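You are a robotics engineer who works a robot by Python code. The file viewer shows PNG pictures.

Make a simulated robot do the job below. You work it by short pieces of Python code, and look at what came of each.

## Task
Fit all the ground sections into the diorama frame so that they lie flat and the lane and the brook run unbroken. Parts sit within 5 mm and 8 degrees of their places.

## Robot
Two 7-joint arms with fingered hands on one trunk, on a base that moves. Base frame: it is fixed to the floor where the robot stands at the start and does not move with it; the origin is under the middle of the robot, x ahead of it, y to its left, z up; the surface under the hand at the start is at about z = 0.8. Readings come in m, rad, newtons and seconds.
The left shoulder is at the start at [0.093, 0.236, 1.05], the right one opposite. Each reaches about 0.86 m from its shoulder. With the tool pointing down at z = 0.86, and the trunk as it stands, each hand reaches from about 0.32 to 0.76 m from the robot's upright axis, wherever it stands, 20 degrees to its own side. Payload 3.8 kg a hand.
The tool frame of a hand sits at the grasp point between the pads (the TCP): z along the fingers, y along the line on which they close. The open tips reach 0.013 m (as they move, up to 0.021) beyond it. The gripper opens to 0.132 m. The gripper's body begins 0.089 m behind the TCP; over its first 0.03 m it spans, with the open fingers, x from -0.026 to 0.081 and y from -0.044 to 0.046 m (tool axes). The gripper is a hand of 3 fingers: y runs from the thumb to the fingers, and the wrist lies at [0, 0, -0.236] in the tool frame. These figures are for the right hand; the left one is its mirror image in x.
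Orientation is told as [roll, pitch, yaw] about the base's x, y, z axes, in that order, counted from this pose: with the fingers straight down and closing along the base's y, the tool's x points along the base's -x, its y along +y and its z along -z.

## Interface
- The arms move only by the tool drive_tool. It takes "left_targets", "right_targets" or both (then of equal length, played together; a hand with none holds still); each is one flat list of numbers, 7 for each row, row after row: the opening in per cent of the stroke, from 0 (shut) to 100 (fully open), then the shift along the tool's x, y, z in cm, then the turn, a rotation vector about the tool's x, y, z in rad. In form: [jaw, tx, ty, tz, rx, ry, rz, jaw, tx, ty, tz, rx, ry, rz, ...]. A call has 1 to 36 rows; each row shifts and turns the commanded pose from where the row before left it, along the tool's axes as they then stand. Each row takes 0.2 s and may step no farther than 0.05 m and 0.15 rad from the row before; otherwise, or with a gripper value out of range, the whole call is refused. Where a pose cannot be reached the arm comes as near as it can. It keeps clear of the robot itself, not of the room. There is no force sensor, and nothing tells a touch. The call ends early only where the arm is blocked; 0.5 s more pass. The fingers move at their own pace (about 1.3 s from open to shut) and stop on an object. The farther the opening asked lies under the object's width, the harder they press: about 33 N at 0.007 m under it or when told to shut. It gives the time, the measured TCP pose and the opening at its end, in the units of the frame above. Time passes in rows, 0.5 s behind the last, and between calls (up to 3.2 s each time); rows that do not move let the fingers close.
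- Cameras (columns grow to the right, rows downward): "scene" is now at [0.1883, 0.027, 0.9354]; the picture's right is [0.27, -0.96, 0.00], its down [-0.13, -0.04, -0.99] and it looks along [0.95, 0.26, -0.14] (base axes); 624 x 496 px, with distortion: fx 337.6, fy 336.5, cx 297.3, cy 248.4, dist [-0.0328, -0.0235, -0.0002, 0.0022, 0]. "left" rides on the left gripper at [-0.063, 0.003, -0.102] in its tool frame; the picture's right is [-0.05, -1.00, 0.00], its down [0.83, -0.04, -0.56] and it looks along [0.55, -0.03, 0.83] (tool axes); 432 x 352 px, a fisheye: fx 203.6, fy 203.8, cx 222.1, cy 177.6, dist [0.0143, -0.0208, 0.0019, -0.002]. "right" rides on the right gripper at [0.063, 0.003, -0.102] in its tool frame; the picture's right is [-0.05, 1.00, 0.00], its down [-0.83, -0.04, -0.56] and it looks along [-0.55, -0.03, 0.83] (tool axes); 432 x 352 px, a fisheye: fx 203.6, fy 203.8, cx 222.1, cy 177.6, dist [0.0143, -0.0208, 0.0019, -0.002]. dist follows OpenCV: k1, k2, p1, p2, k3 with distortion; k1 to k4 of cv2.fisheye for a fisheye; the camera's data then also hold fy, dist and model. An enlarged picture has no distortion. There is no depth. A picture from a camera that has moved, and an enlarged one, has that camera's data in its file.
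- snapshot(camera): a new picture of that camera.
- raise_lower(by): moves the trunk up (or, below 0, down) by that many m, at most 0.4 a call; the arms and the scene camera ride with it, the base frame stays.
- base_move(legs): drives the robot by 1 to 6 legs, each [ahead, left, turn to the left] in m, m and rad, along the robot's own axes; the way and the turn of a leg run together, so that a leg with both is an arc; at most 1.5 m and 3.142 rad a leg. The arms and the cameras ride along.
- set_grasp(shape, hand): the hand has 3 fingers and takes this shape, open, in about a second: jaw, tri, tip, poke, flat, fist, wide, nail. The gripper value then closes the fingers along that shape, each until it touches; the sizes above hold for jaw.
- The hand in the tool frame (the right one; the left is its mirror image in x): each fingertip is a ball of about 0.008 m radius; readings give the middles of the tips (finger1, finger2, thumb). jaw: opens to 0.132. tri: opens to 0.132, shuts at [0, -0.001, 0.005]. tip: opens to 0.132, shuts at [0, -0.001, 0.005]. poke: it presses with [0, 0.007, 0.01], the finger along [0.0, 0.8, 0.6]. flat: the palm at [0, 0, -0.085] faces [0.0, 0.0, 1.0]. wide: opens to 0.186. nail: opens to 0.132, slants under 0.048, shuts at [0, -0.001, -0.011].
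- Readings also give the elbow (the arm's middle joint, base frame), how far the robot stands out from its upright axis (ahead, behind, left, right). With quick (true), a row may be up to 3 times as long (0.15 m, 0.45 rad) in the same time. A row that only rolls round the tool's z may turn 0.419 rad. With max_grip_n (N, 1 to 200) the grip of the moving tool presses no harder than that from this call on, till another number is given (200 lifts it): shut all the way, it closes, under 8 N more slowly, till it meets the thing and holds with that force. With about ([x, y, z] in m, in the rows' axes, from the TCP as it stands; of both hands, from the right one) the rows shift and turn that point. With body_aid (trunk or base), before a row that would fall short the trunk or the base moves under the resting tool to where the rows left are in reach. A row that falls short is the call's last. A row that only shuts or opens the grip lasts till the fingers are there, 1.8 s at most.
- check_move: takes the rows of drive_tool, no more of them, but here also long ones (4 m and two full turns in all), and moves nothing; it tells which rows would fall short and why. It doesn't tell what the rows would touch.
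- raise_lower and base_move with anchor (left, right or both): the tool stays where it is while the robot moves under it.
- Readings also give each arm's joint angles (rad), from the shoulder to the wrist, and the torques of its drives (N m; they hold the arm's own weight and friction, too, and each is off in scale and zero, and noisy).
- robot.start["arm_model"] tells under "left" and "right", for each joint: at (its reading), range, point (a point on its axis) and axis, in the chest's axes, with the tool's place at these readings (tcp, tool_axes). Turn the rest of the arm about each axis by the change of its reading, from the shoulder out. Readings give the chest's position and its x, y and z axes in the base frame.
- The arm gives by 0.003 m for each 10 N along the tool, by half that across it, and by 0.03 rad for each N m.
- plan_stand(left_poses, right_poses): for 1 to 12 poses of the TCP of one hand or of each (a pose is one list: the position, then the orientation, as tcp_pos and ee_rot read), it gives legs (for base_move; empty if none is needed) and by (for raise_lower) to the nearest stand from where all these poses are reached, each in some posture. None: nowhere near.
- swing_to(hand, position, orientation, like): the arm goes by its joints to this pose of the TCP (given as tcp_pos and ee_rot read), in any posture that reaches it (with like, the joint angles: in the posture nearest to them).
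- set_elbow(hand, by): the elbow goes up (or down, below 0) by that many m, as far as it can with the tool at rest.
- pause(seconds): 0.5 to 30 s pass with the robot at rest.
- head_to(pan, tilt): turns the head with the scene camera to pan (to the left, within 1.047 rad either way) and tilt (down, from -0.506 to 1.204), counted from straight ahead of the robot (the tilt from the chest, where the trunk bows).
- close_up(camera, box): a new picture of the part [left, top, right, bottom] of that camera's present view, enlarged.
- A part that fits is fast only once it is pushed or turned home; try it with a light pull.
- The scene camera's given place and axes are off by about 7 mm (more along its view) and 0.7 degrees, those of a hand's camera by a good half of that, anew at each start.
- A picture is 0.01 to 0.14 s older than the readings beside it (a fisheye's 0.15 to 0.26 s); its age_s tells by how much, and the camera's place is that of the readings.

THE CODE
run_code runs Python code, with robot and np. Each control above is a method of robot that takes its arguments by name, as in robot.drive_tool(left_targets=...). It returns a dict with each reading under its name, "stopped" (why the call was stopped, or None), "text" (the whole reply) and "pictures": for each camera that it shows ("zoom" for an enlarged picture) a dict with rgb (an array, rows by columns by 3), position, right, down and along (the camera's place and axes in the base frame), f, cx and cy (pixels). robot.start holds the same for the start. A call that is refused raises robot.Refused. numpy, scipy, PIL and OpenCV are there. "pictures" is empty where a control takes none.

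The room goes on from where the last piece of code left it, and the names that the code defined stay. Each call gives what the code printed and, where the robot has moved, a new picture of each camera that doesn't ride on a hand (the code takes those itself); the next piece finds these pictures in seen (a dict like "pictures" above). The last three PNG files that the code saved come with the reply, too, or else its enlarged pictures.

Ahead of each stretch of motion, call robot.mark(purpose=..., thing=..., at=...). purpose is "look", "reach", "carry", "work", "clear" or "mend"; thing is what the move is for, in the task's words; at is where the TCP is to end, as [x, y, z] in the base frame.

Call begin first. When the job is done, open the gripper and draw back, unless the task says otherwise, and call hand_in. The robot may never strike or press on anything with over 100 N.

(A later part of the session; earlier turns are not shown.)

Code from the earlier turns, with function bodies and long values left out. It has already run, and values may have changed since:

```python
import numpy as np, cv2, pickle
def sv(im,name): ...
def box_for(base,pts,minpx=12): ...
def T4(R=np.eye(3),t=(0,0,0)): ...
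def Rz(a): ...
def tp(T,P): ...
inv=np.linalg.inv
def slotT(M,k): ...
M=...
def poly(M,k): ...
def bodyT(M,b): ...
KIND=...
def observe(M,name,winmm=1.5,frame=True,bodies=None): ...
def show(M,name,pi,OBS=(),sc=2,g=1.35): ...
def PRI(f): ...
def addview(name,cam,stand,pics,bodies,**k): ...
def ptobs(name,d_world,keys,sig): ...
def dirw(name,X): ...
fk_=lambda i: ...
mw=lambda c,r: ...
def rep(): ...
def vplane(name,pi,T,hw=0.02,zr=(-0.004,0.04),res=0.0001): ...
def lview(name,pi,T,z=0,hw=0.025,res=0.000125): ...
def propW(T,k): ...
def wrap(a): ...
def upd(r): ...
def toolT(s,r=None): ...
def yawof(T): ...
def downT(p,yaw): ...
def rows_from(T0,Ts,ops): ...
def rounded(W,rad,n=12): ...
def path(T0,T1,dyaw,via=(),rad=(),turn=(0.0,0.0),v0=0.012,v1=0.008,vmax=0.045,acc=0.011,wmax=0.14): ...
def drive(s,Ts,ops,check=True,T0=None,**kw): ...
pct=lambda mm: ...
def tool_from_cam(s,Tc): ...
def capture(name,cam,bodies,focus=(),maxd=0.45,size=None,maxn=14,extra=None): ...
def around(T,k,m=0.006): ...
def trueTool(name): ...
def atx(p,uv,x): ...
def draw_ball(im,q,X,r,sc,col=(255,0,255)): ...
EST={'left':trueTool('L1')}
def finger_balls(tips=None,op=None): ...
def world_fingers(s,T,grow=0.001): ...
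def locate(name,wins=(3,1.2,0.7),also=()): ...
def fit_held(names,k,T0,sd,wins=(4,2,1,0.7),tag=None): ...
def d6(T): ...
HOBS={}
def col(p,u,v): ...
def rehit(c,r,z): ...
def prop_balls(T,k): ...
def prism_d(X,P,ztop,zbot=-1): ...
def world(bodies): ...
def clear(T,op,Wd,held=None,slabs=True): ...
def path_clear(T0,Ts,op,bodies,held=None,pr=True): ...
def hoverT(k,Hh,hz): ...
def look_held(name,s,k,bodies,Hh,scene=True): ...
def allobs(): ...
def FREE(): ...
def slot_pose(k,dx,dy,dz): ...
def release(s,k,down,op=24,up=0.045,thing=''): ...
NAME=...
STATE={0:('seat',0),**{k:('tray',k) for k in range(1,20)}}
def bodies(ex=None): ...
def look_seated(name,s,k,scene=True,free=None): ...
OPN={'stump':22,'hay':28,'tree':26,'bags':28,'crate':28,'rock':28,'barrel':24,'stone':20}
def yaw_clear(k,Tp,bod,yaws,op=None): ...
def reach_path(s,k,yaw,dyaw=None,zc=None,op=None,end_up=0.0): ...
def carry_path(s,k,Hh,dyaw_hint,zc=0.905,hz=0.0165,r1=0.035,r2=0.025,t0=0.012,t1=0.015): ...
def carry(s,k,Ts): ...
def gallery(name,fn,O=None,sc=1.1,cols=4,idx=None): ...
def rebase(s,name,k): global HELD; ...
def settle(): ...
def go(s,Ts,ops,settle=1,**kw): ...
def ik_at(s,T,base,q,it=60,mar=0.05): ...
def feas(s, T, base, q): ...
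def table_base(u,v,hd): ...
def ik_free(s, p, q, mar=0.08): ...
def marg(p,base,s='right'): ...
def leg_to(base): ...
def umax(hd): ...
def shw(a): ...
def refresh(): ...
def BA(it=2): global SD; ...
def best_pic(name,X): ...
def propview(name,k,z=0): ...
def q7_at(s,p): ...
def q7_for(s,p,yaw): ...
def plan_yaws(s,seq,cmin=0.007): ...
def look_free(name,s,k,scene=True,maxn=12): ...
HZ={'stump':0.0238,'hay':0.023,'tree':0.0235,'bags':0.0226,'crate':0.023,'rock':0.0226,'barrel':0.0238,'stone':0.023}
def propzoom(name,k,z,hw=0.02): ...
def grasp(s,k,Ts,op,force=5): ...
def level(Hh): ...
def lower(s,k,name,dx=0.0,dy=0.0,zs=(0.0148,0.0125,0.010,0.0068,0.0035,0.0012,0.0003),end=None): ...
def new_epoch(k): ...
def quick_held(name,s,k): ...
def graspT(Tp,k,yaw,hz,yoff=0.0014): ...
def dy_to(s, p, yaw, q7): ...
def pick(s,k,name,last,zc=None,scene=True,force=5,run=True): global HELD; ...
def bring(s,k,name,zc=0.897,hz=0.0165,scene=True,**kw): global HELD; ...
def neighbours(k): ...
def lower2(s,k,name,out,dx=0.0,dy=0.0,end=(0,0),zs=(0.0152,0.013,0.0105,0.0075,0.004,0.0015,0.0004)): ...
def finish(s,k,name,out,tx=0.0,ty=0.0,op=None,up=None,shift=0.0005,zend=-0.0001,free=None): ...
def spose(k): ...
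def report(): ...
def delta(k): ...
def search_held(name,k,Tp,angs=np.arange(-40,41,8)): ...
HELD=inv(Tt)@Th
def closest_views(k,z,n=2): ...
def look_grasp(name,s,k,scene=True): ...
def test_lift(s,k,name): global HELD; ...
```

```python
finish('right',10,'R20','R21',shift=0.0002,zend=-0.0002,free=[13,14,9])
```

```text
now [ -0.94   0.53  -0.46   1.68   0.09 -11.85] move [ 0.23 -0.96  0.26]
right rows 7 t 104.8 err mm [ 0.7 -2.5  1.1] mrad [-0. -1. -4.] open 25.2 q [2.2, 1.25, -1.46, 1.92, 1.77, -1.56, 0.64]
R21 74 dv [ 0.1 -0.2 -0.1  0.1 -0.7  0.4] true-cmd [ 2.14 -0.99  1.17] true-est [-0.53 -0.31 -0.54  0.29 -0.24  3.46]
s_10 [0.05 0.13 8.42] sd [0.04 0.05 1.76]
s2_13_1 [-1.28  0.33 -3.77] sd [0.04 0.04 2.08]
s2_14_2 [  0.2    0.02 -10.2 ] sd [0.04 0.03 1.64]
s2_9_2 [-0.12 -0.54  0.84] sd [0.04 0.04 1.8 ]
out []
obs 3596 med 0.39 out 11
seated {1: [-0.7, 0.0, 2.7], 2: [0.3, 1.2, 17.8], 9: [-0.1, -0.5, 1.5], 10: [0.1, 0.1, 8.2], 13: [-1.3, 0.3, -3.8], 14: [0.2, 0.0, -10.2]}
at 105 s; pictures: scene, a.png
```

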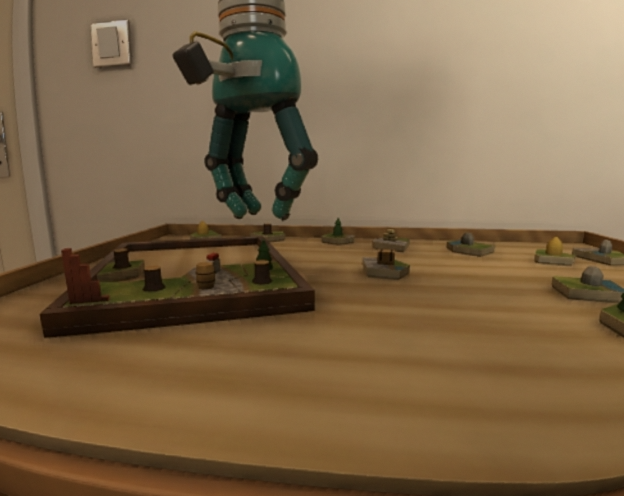

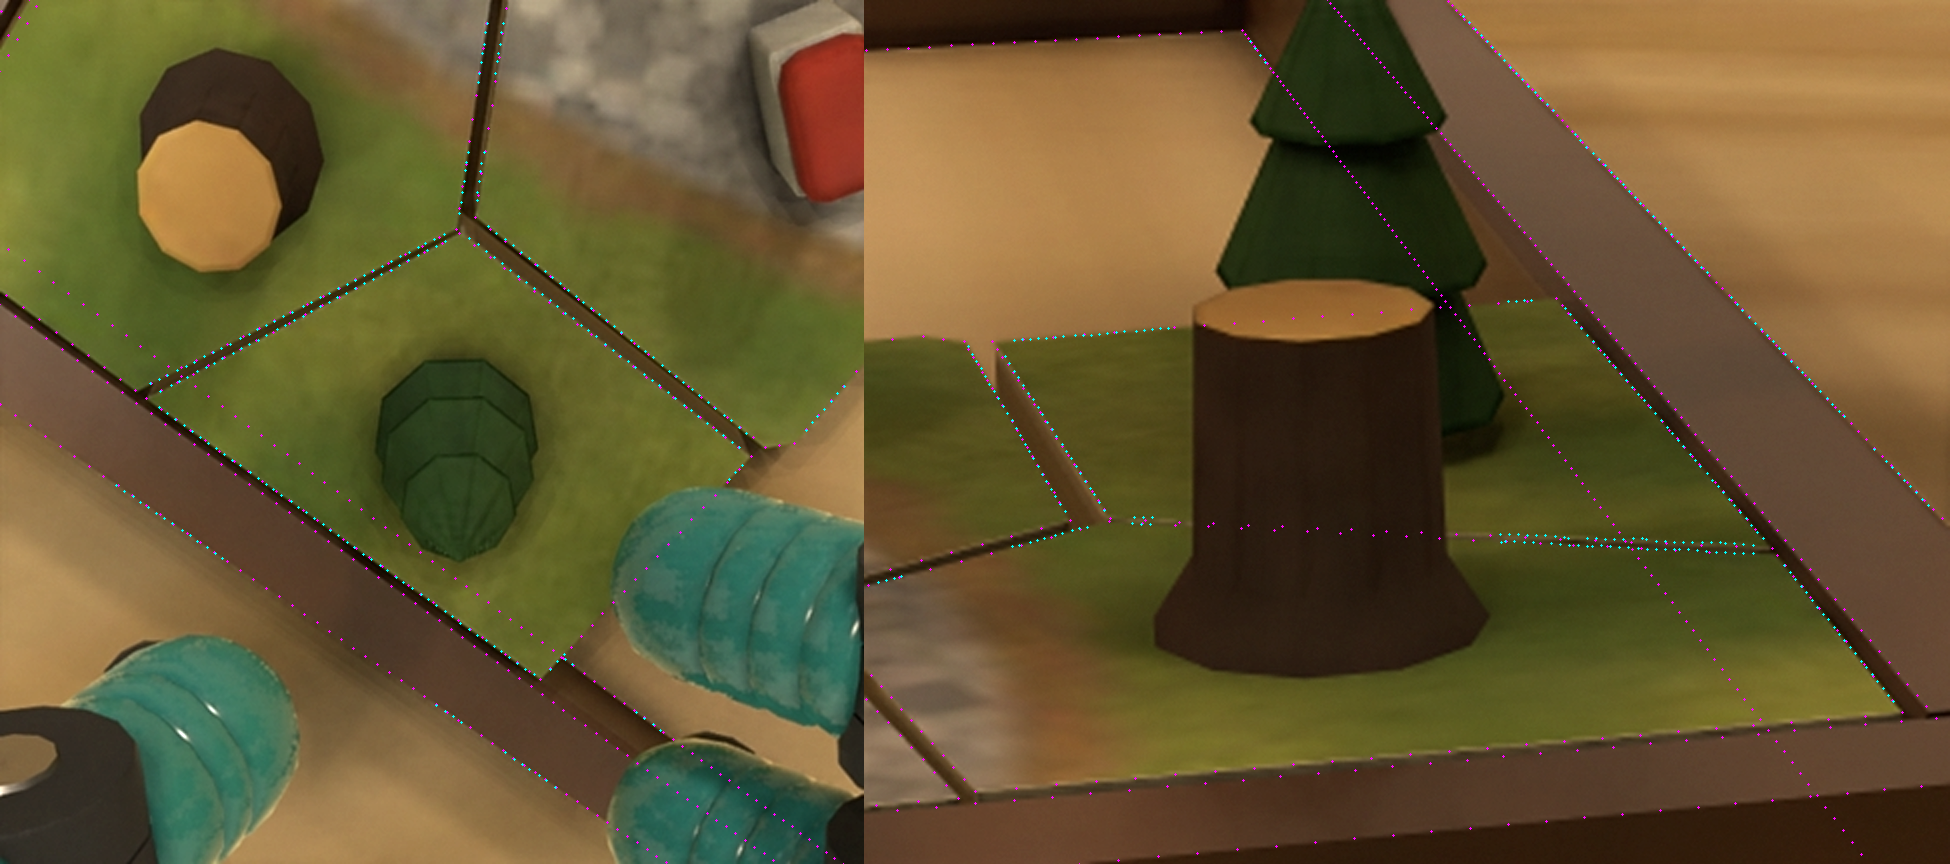

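```python
import inspect
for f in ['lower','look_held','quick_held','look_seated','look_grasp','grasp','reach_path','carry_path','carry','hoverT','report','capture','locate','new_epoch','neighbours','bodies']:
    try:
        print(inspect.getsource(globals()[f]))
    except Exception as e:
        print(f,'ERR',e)
r=robot.snapshot(camera='scene'); from PIL import Image
Image.fromarray(r['pictures']['scene']['rgb']).resize((1248,992)).save('a.png')
```

```text
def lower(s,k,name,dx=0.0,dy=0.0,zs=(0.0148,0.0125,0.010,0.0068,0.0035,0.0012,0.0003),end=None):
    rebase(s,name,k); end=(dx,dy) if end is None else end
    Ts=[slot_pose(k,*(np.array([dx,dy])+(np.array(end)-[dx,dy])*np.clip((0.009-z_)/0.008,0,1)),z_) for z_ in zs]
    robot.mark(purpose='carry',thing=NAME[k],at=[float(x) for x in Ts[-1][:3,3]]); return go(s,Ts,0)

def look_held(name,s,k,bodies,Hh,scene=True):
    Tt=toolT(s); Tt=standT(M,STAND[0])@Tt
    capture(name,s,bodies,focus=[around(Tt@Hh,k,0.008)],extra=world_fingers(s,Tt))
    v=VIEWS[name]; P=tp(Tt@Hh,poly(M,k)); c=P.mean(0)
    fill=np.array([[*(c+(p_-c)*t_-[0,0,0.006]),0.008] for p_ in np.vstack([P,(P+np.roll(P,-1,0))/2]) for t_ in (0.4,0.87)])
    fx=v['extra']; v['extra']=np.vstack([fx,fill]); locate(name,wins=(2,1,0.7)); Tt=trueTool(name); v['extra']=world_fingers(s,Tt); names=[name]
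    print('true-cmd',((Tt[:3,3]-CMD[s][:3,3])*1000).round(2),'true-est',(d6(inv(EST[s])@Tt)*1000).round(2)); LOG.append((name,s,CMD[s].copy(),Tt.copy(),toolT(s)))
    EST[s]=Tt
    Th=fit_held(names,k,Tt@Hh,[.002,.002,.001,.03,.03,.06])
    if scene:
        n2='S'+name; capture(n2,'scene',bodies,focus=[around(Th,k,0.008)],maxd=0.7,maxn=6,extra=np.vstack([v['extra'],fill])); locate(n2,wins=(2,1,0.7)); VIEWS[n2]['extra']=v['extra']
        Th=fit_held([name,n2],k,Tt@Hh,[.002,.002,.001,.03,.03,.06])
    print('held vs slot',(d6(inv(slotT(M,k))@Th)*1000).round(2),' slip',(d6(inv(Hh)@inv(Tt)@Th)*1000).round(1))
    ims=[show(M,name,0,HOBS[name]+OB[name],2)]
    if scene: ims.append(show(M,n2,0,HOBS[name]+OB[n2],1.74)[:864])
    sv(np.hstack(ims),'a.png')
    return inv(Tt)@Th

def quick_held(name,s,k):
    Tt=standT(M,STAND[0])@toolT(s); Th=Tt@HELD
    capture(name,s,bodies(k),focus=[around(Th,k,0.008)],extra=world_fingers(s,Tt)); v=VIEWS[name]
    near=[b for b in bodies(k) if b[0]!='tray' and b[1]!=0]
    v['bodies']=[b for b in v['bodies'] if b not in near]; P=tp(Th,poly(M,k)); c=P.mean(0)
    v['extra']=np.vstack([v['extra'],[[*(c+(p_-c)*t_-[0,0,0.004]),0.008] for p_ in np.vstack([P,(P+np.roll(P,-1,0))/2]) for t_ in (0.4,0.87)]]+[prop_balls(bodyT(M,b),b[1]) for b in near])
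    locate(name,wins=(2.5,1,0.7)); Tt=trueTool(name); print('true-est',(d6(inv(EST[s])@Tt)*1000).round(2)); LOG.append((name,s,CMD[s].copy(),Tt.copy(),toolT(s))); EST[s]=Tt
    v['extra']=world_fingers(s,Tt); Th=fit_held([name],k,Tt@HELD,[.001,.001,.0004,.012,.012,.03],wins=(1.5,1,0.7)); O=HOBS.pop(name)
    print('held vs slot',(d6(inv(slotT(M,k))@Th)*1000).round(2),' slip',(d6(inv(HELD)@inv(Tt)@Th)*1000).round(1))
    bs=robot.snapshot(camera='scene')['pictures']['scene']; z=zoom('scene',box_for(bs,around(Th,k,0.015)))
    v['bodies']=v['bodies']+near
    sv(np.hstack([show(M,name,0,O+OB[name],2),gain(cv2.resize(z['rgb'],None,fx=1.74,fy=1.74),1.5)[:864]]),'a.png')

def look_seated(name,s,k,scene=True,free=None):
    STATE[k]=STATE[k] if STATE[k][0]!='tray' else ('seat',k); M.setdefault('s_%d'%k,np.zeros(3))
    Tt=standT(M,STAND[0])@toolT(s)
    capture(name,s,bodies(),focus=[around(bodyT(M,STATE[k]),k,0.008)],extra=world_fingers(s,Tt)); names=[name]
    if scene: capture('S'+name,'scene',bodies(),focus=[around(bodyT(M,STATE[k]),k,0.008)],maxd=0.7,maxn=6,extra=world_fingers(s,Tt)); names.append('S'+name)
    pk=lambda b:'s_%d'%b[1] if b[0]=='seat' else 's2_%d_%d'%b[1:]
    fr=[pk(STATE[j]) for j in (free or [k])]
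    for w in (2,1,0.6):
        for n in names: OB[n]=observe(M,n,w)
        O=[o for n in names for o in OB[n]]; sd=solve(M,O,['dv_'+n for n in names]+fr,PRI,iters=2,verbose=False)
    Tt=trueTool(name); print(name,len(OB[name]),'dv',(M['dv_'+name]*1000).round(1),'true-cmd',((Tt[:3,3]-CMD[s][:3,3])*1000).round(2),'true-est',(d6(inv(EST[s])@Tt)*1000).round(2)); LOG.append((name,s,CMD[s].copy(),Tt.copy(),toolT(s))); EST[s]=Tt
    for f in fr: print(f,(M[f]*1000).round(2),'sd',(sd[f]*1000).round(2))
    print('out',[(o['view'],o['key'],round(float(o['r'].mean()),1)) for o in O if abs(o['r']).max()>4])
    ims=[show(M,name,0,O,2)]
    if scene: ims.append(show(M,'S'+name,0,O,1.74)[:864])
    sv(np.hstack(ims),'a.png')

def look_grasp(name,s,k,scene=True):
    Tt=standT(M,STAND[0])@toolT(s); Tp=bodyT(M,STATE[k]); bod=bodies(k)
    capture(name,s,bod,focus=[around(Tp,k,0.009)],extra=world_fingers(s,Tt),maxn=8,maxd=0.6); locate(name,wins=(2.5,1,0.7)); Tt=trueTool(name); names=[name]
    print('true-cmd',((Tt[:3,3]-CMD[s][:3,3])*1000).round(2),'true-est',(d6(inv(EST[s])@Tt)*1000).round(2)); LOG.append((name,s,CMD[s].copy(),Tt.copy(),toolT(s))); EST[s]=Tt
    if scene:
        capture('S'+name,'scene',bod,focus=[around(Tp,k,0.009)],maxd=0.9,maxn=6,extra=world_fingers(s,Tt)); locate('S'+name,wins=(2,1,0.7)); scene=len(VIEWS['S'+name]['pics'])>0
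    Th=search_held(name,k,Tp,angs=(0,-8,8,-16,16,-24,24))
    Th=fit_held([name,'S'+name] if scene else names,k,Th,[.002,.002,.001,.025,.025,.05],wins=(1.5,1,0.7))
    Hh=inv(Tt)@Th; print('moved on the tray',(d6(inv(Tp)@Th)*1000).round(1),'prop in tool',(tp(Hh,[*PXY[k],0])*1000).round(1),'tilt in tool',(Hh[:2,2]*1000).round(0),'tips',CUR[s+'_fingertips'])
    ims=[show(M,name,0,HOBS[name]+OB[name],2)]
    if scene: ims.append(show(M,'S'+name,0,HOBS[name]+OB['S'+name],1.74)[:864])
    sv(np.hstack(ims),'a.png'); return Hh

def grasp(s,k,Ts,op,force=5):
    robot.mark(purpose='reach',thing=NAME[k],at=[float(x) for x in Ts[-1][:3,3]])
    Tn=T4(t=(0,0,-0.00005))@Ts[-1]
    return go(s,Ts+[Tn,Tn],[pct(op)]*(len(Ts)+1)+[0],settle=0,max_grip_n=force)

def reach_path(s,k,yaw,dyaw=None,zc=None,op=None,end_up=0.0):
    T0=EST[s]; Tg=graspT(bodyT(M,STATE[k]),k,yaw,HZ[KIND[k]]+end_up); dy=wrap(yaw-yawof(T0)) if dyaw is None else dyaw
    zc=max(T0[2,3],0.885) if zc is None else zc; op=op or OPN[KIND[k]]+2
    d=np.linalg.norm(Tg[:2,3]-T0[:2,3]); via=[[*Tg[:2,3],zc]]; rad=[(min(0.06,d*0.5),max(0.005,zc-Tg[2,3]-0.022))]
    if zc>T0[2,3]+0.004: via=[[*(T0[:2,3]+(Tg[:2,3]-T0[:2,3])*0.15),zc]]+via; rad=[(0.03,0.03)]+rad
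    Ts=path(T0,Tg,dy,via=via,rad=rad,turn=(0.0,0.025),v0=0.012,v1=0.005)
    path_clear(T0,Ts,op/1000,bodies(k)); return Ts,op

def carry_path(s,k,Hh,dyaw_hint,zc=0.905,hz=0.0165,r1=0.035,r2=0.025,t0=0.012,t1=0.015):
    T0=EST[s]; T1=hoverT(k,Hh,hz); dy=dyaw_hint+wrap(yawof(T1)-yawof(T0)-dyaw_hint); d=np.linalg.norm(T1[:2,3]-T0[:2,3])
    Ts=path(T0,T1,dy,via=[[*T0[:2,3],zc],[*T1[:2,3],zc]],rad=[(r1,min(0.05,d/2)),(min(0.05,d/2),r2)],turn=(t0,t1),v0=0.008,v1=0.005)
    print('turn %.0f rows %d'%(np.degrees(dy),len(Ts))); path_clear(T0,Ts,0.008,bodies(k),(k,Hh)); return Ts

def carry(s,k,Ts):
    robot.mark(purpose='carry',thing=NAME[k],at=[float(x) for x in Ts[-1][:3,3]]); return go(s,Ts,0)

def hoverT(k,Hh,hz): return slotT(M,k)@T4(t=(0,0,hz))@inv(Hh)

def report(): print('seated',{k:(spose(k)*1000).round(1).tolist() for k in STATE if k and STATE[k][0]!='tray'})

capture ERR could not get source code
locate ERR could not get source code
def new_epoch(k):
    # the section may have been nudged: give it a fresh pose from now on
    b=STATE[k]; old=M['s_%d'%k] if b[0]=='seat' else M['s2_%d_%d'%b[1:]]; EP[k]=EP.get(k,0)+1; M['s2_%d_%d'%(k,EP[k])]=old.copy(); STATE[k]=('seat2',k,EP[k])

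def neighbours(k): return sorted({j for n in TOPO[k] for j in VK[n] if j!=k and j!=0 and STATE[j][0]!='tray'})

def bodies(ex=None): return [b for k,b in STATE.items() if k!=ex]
at 105 s; pictures: a.png
```

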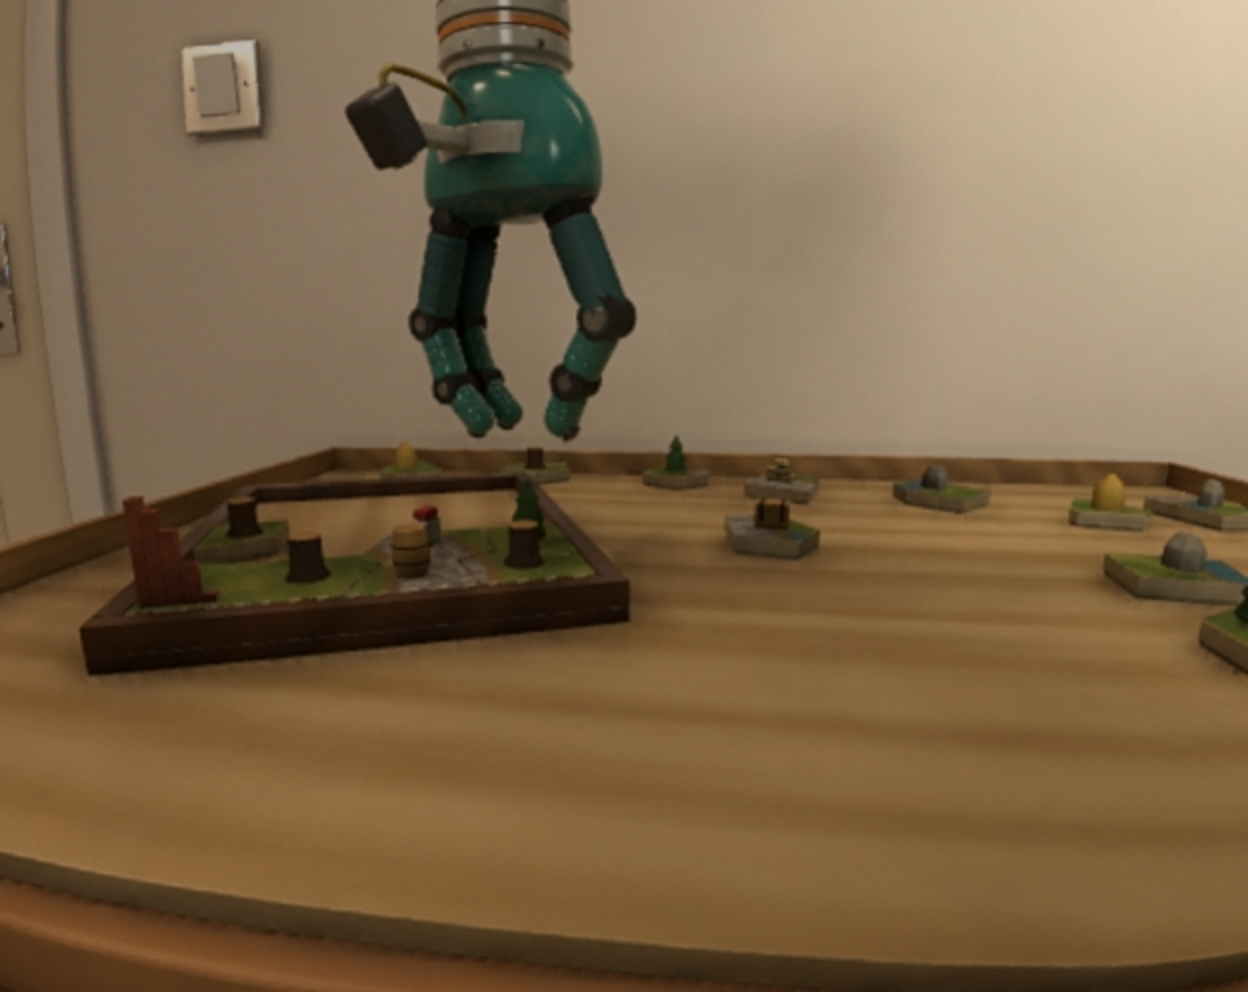

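```python
for k in STATE:
    if STATE[k][0]=='tray': print(k,KIND[k],NAME[k],propW(bodyT(M,STATE[k]),k).round(3), 'slot',propW(slotT(M,k),k).round(3))
print(HZ,OPN)
pick('right',12,'R22','R21',zc=0.90,run=False)
bs=robot.snapshot(camera='scene')['pictures']['scene']; print(box_for(bs,around(bodyT(M,STATE[12]),12,0.009)))
```

```text
3 hay ground section with haystack [0.763 0.504 0.815] slot [0.668 0.344 0.823]
4 stump ground section with tree stump [0.81  0.395 0.815] slot [0.697 0.378 0.823]
5 tree ground section with fir tree [0.846 0.272 0.815] slot [0.528 0.349 0.823]
6 bags ground section with sandbags [0.842 0.18  0.815] slot [0.64  0.438 0.823]
7 crate ground section with crate [0.69  0.159 0.815] slot [0.594 0.422 0.823]
8 rock ground section with boulder [0.864 0.065 0.815] slot [0.604 0.474 0.823]
11 rock ground section with boulder [ 0.887 -0.121  0.815] slot [0.624 0.379 0.823]
12 hay ground section with haystack [ 0.842 -0.047  0.815] slot [0.498 0.385 0.823]
15 rock ground section with boulder [ 0.698 -0.05   0.815] slot [0.624 0.305 0.823]
16 tree ground section with fir tree [ 0.62  -0.057  0.815] slot [0.561 0.441 0.823]
17 hay ground section with haystack [ 0.625 -0.174  0.815] slot [0.67  0.395 0.823]
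18 rock ground section with boulder [ 0.516 -0.095  0.815] slot [0.557 0.382 0.823]
19 tree ground section with fir tree [ 0.559 -0.24   0.815] slot [0.591 0.343 0.823]
{'stump': 0.0238, 'hay': 0.023, 'tree': 0.0235, 'bags': 0.0226, 'crate': 0.023, 'rock': 0.0226, 'barrel': 0.0238, 'stone': 0.023} {'stump': 22, 'hay': 28, 'tree': 26, 'bags': 28, 'crate': 28, 'rock': 28, 'barrel': 24, 'stone': 20}
 clr f 24 24 39 50 43 44 64 78 71 73 55 42 37
turn 10 rows 13
not run 0.0239771861520638
[np.float64(528.7904600600286), np.float64(247.18409130770448), np.float64(585.2823127115739), np.float64(259.5895412696821)]
at 105 s; pictures: none, as the robot has not moved
```

```python
pick('right',12,'R22','R21',zc=0.90)
```

```text
clr f 24 24 39 50 43 44 64 78 71 73 55 42 37
turn 10 rows 13
right rows 15 t 109.4 err mm [-0.3  1.7  0.7] mrad [-1. -0. -4.] open 10.4 q [1.85, 2.06, -1.59, 1.66, 1.86, -1.33, -0.7]
R22 n 10 med 0.58 out 0 dv [ 0.1 -0.1 -0.5 -0.  -1.3 -0.8] sd [0.11 0.14 0.05 0.92 0.51 0.22]
true-cmd [1.56 0.33 0.27] true-est [-0.58  2.1  -0.42  1.19  1.56  0.64]
SR22 n 76 med 0.58 out 0 dv [-0.1 -0.   0.2 -0.1  0.6 -0.1] sd [0.08 0.04 0.06 0.09 0.2  0.06]
search (71, 16)
held 12 [('R22', 0, 17, 0.6), ('R22', 2, 3, 0.6), ('R22', 4, 35, 0.5), ('R22', 5, 18, 1.8), ('SR22', 0, 13, 0.1), ('SR22', 2, 11, 1.6), ('SR22', 3, 7, 0.6), ('SR22', 4, 70, 0.4), ('SR22', 5, 7, 0.6)]
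  d [ 0.09  0.22  0.36 -3.39 10.89 -3.75] sd [0.03 0.04 0.06 2.48 3.06 3.08]
moved on the tray [  2.3   1.    0.3  -5.5   8.7 -24.8] prop in tool [ 0.5  1.9 23.1] tilt in tool [3. 9.] tips [[0.0121, 0.0151, 0.0059], [-0.0123, 0.0139, 0.0053], [-0.0001, -0.0139, 0.0037]]
at 109 s; pictures: scene, a.png
```

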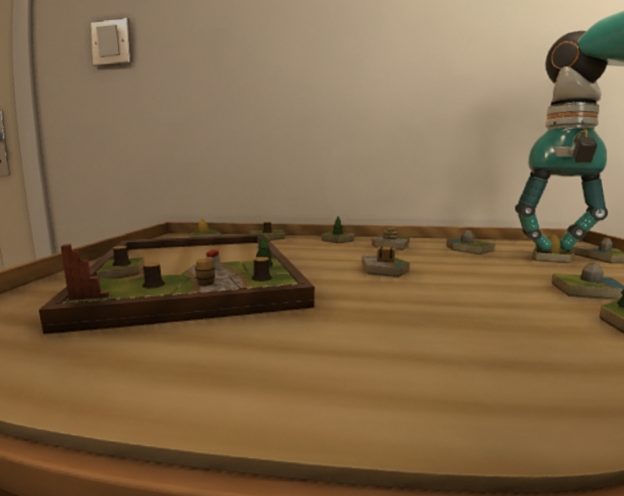

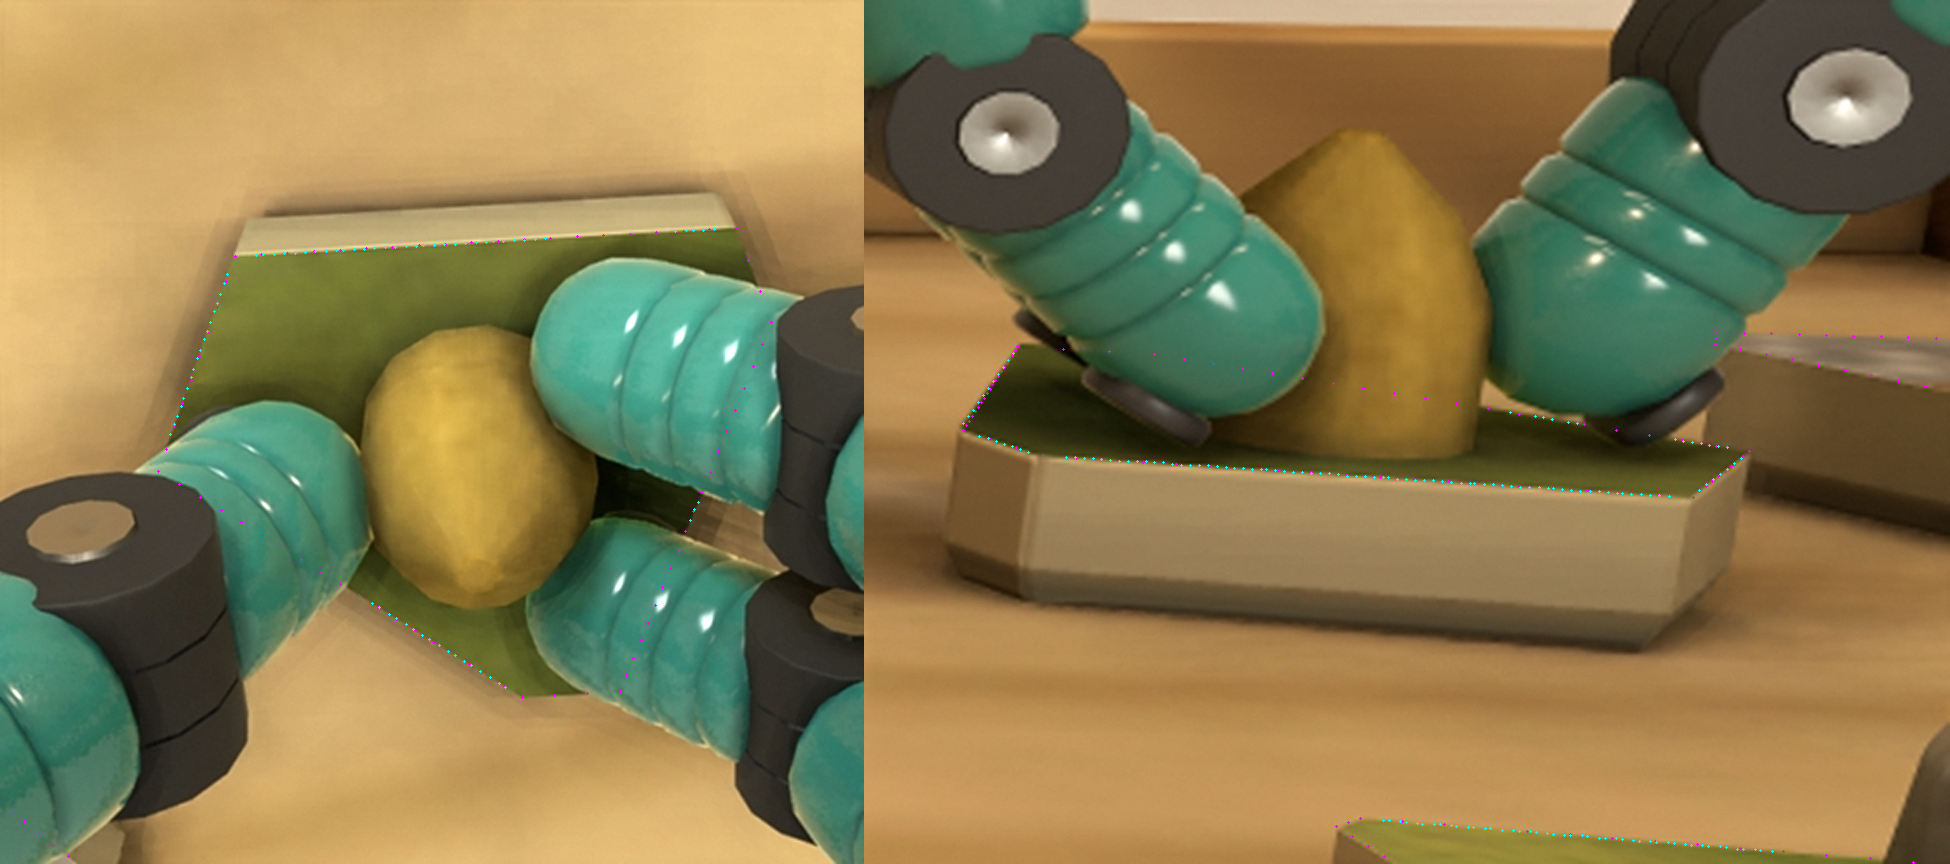

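```python
bring('right',12,'R23',zc=0.90)
```

```text
turn -117 rows 20
 clr f 45 56 72 75 72 77 75 54 43 43 44 58 36 25 26 36 38 35 18 11
 clr h 41 43 56 56 53 56 60 38 27 27 27 35 15 9 9 13 20 21 9 5(rim)
right rows 20 t 113.8 err mm [-1.4 -2.7  0.4] mrad [ 0. -2.  5.] open 10.4 q [2.18, 0.81, -1.46, 1.52, 1.75, -1.5, 2.53]
R23 n 22 med 0.62 out 0 dv [-1.2  1.2  0.6 -0.5 -0.   1.9] sd [0.05 0.08 0.04 0.39 0.23 0.22]
true-cmd [ 1.72 -1.11  1.77] true-est [-3.08 -0.3   0.17 -2.01  4.56 -5.5 ]
held 12 [('R23', 2, 3, 0.1), ('R23', 4, 38, 0.1), ('R23', 5, 20, 0.3)]
  d [ 7.20e-01  1.00e-02  3.10e-01  7.81e+00 -1.79e+01 -6.84e+00] sd [ 0.06  0.3   0.37 28.18 21.42  7.14]
SR23 n 72 med 0.59 out 0 dv [-0.3 -0.2  0.2 -0.3  0.8 -0. ] sd [0.09 0.04 0.07 0.09 0.21 0.06]
held 12 [('R23', 2, 4, 0.5), ('R23', 4, 37, 0.2), ('R23', 5, 15, 0.6), ('SR23', 0, 65, 0.3), ('SR23', 1, 13, 0.1), ('SR23', 2, 13, 0.9), ('SR23', 5, 8, 0.2)]
  d [  0.74  -0.11   0.54 -25.49 -12.43 -13.65] sd [0.02 0.06 0.06 4.46 2.31 2.67]
held vs slot [  1.82  -2.87  16.85 -20.51 -12.31  -8.14]  slip [  0.7  -0.1   0.5 -25.5 -12.4 -13.6]
at 114 s; pictures: scene, a.png
```

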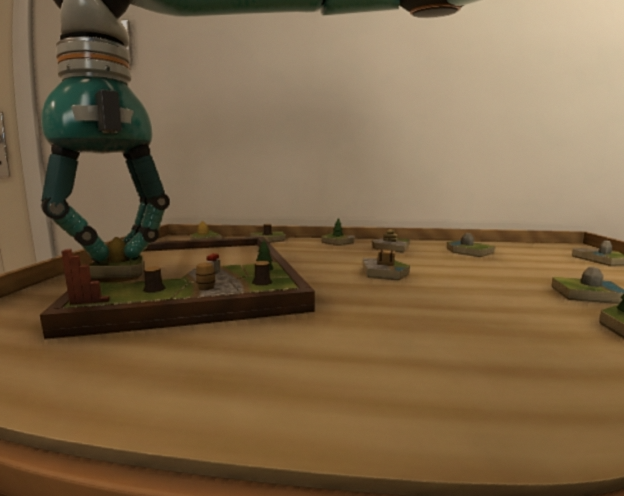

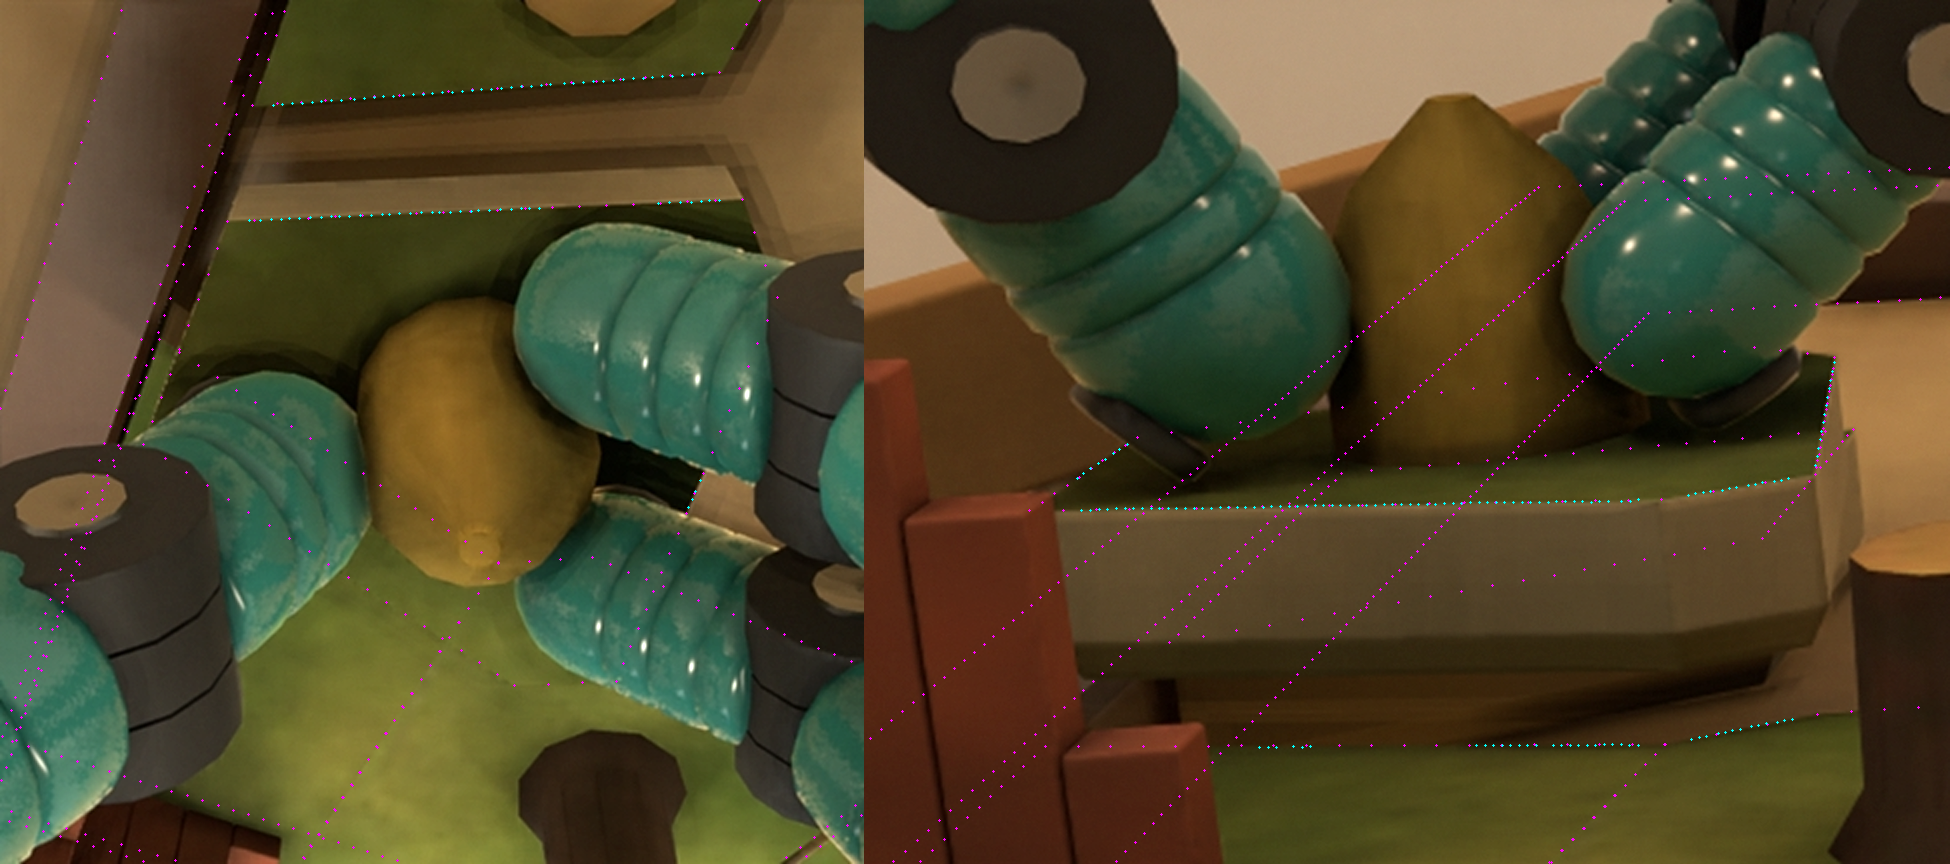

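```python
lower2('right',12,'R23','R24',dx=0.0013,dy=0.0004,end=(0.0010,0.0001),zs=(0.0158,0.0145,0.0128,0.0105,0.0075,0.004,0.0015,0.0004))
```

```text
held vs slot [  1.82  -2.87  16.85 -20.51 -12.31  -8.14]
right rows 8 t 116.2 err mm [ 0.1  0.3 -1. ] mrad [-3.  3. -1.] open 9.3 q [2.15, 0.81, -1.47, 1.54, 1.71, -1.46, 2.53]
R24 n 14 med 0.45 out 0 dv [-1.5  0.6  0.2 -0.7 -0.1  2.2] sd [0.1  0.09 0.1  0.43 0.5  0.37]
true-est [ 0.12 -0.06  0.43 -0.71 -3.44 -1.27]
held 12 [('R24', 0, 12, 2.6), ('R24', 2, 3, 0.1), ('R24', 4, 31, 1.2), ('R24', 5, 18, 1.7)]
  d [ -0.13  -0.2    0.44 -46.13  -8.44  -5.24] sd [ 0.05  0.11  0.22  6.25 10.53  4.59]
held vs slot [  0.81  -0.06   0.41 -48.86 -10.69  -4.06]  slip [ -0.1  -0.2   0.4 -46.1  -8.4  -5.2]
at 117 s; pictures: scene, a.png
```

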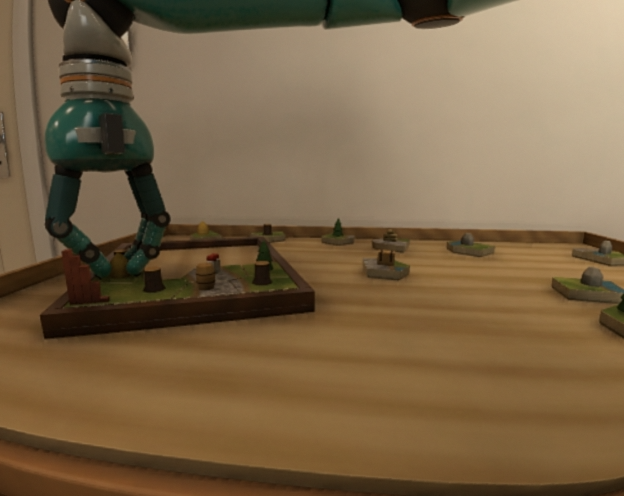

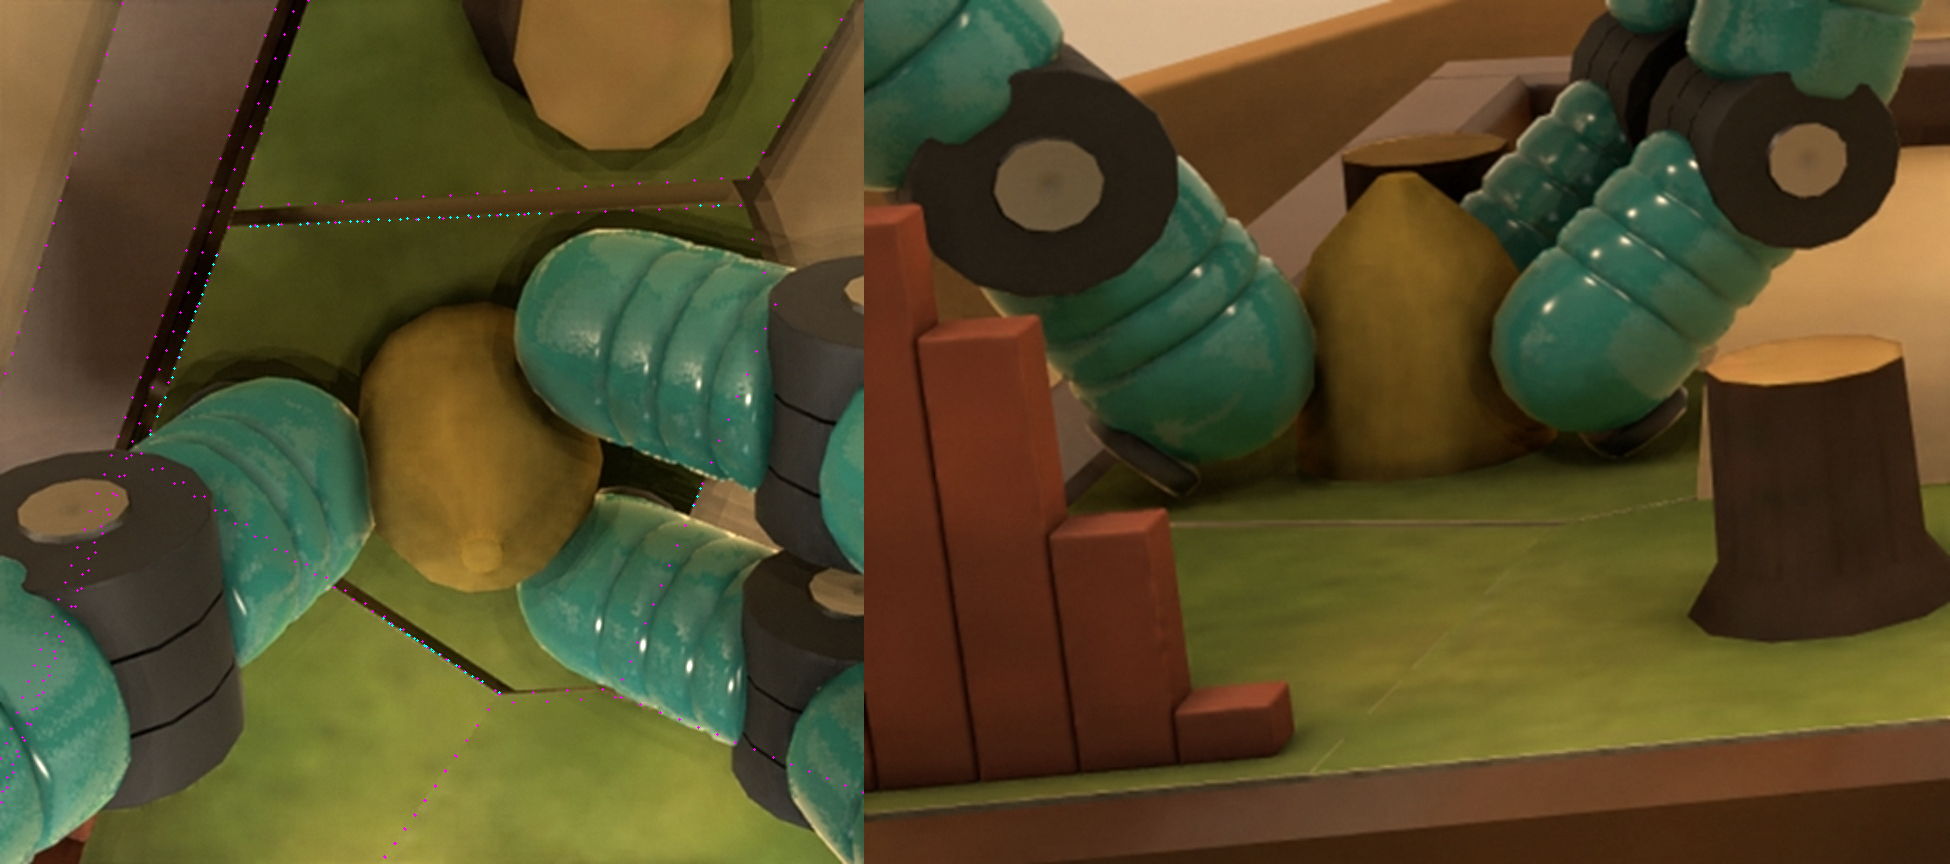

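```python
finish('right',12,'R24','R25',shift=0.0002,tx=-0.0003,ty=0.0)
```

```text
now [ 0.86  0.02  0.11 -2.74 -2.23 -4.02] move [-0.59  0.79 -0.21]
right rows 7 t 119.2 err mm [ 1.3 -0.  -2.4] mrad [ 2.  1. -5.] open 26.3 q [2.2, 0.82, -1.44, 1.52, 1.77, -1.53, 2.52]
R25 31 dv [-0.9  2.6  1.1  0.3  1.1  1. ] true-cmd [ 2.46 -1.98 -0.31] true-est [-0.71  1.05  1.65  0.34  0.83  4.03]
s_12 [ 0.94 -0.04 -2.84] sd [0.04 0.05 1.71]
s2_1_3 [-0.68 -0.14  2.52] sd [0.05 0.05 3.02]
s2_2_1 [ 0.32  0.92 20.18] sd [0.04 0.06 1.68]
out []
obs 3921 med 0.39 out 12
seated {1: [-0.7, -0.1, 2.6], 2: [0.3, 0.9, 20.2], 9: [-0.1, -0.5, 1.1], 10: [0.1, 0.2, 8.4], 12: [0.9, -0.0, -2.6], 13: [-1.2, 0.4, -4.3], 14: [0.2, -0.0, -8.7]}
at 120 s; pictures: scene, a.png
```

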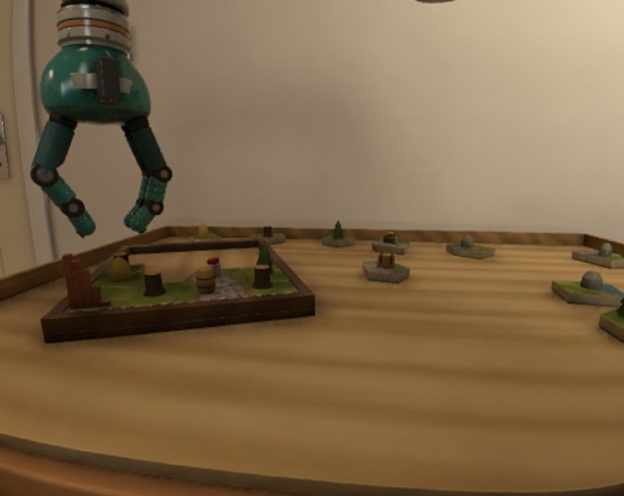

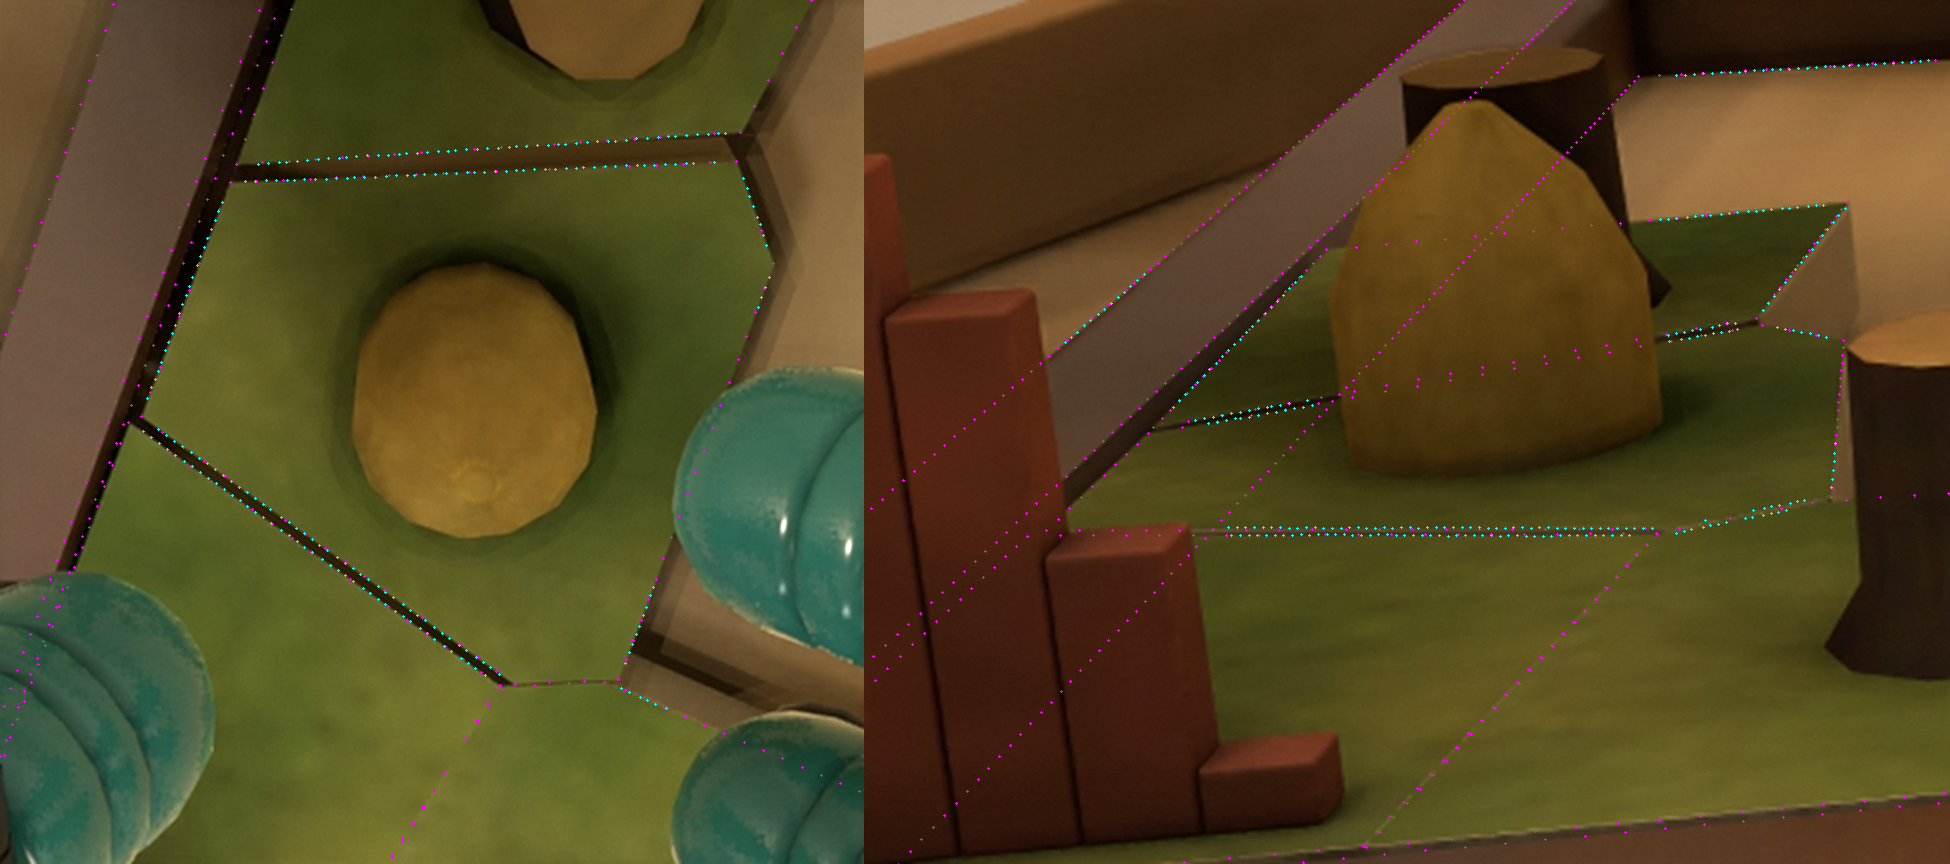

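```python
def plan_img(extra=None,sc=4.0):
    im=np.full((int(270*sc),int(210*sc),3),255,np.uint8); F=inv(slotT(M,0)) if False else None
    f=M['frame']; Tf=T4(Rz(f[2]),(f[0],f[1],0)); Fi=inv(Tf)
    px=lambda P:np.c_[(P[:,0]*1000+10)*sc,(260-P[:,1]*1000)*sc]
    for k in range(20):
        P=tp(Fi@slotT(M,k),poly(M,k)); cv2.polylines(im,[(px(P)*16).astype(np.int32)],True,(200,200,200),1,cv2.LINE_AA,4)
        c=px(tp(Fi,[propW(slotT(M,k),k)]) if k else P.mean(0)[None])[0]; cv2.putText(im,str(k),(int(c[0])-8,int(c[1])+5),0,0.6,(0,0,0),1)
        if STATE[k][0]!='tray':
            P=tp(Fi@bodyT(M,STATE[k]),poly(M,k)); cv2.polylines(im,[(px(P)*16).astype(np.int32)],True,(0,120,0),1,cv2.LINE_AA,4)
    return im
sv(plan_img(),'a.png')
pick('right',5,'R26','R25',zc=0.90,run=False)
```

```text
clr f 27 28 44 63 58 50 50 67 67 40 28 26
turn -46 rows 12
not run 0.02616308794275391
at 120 s; pictures: a.png
```

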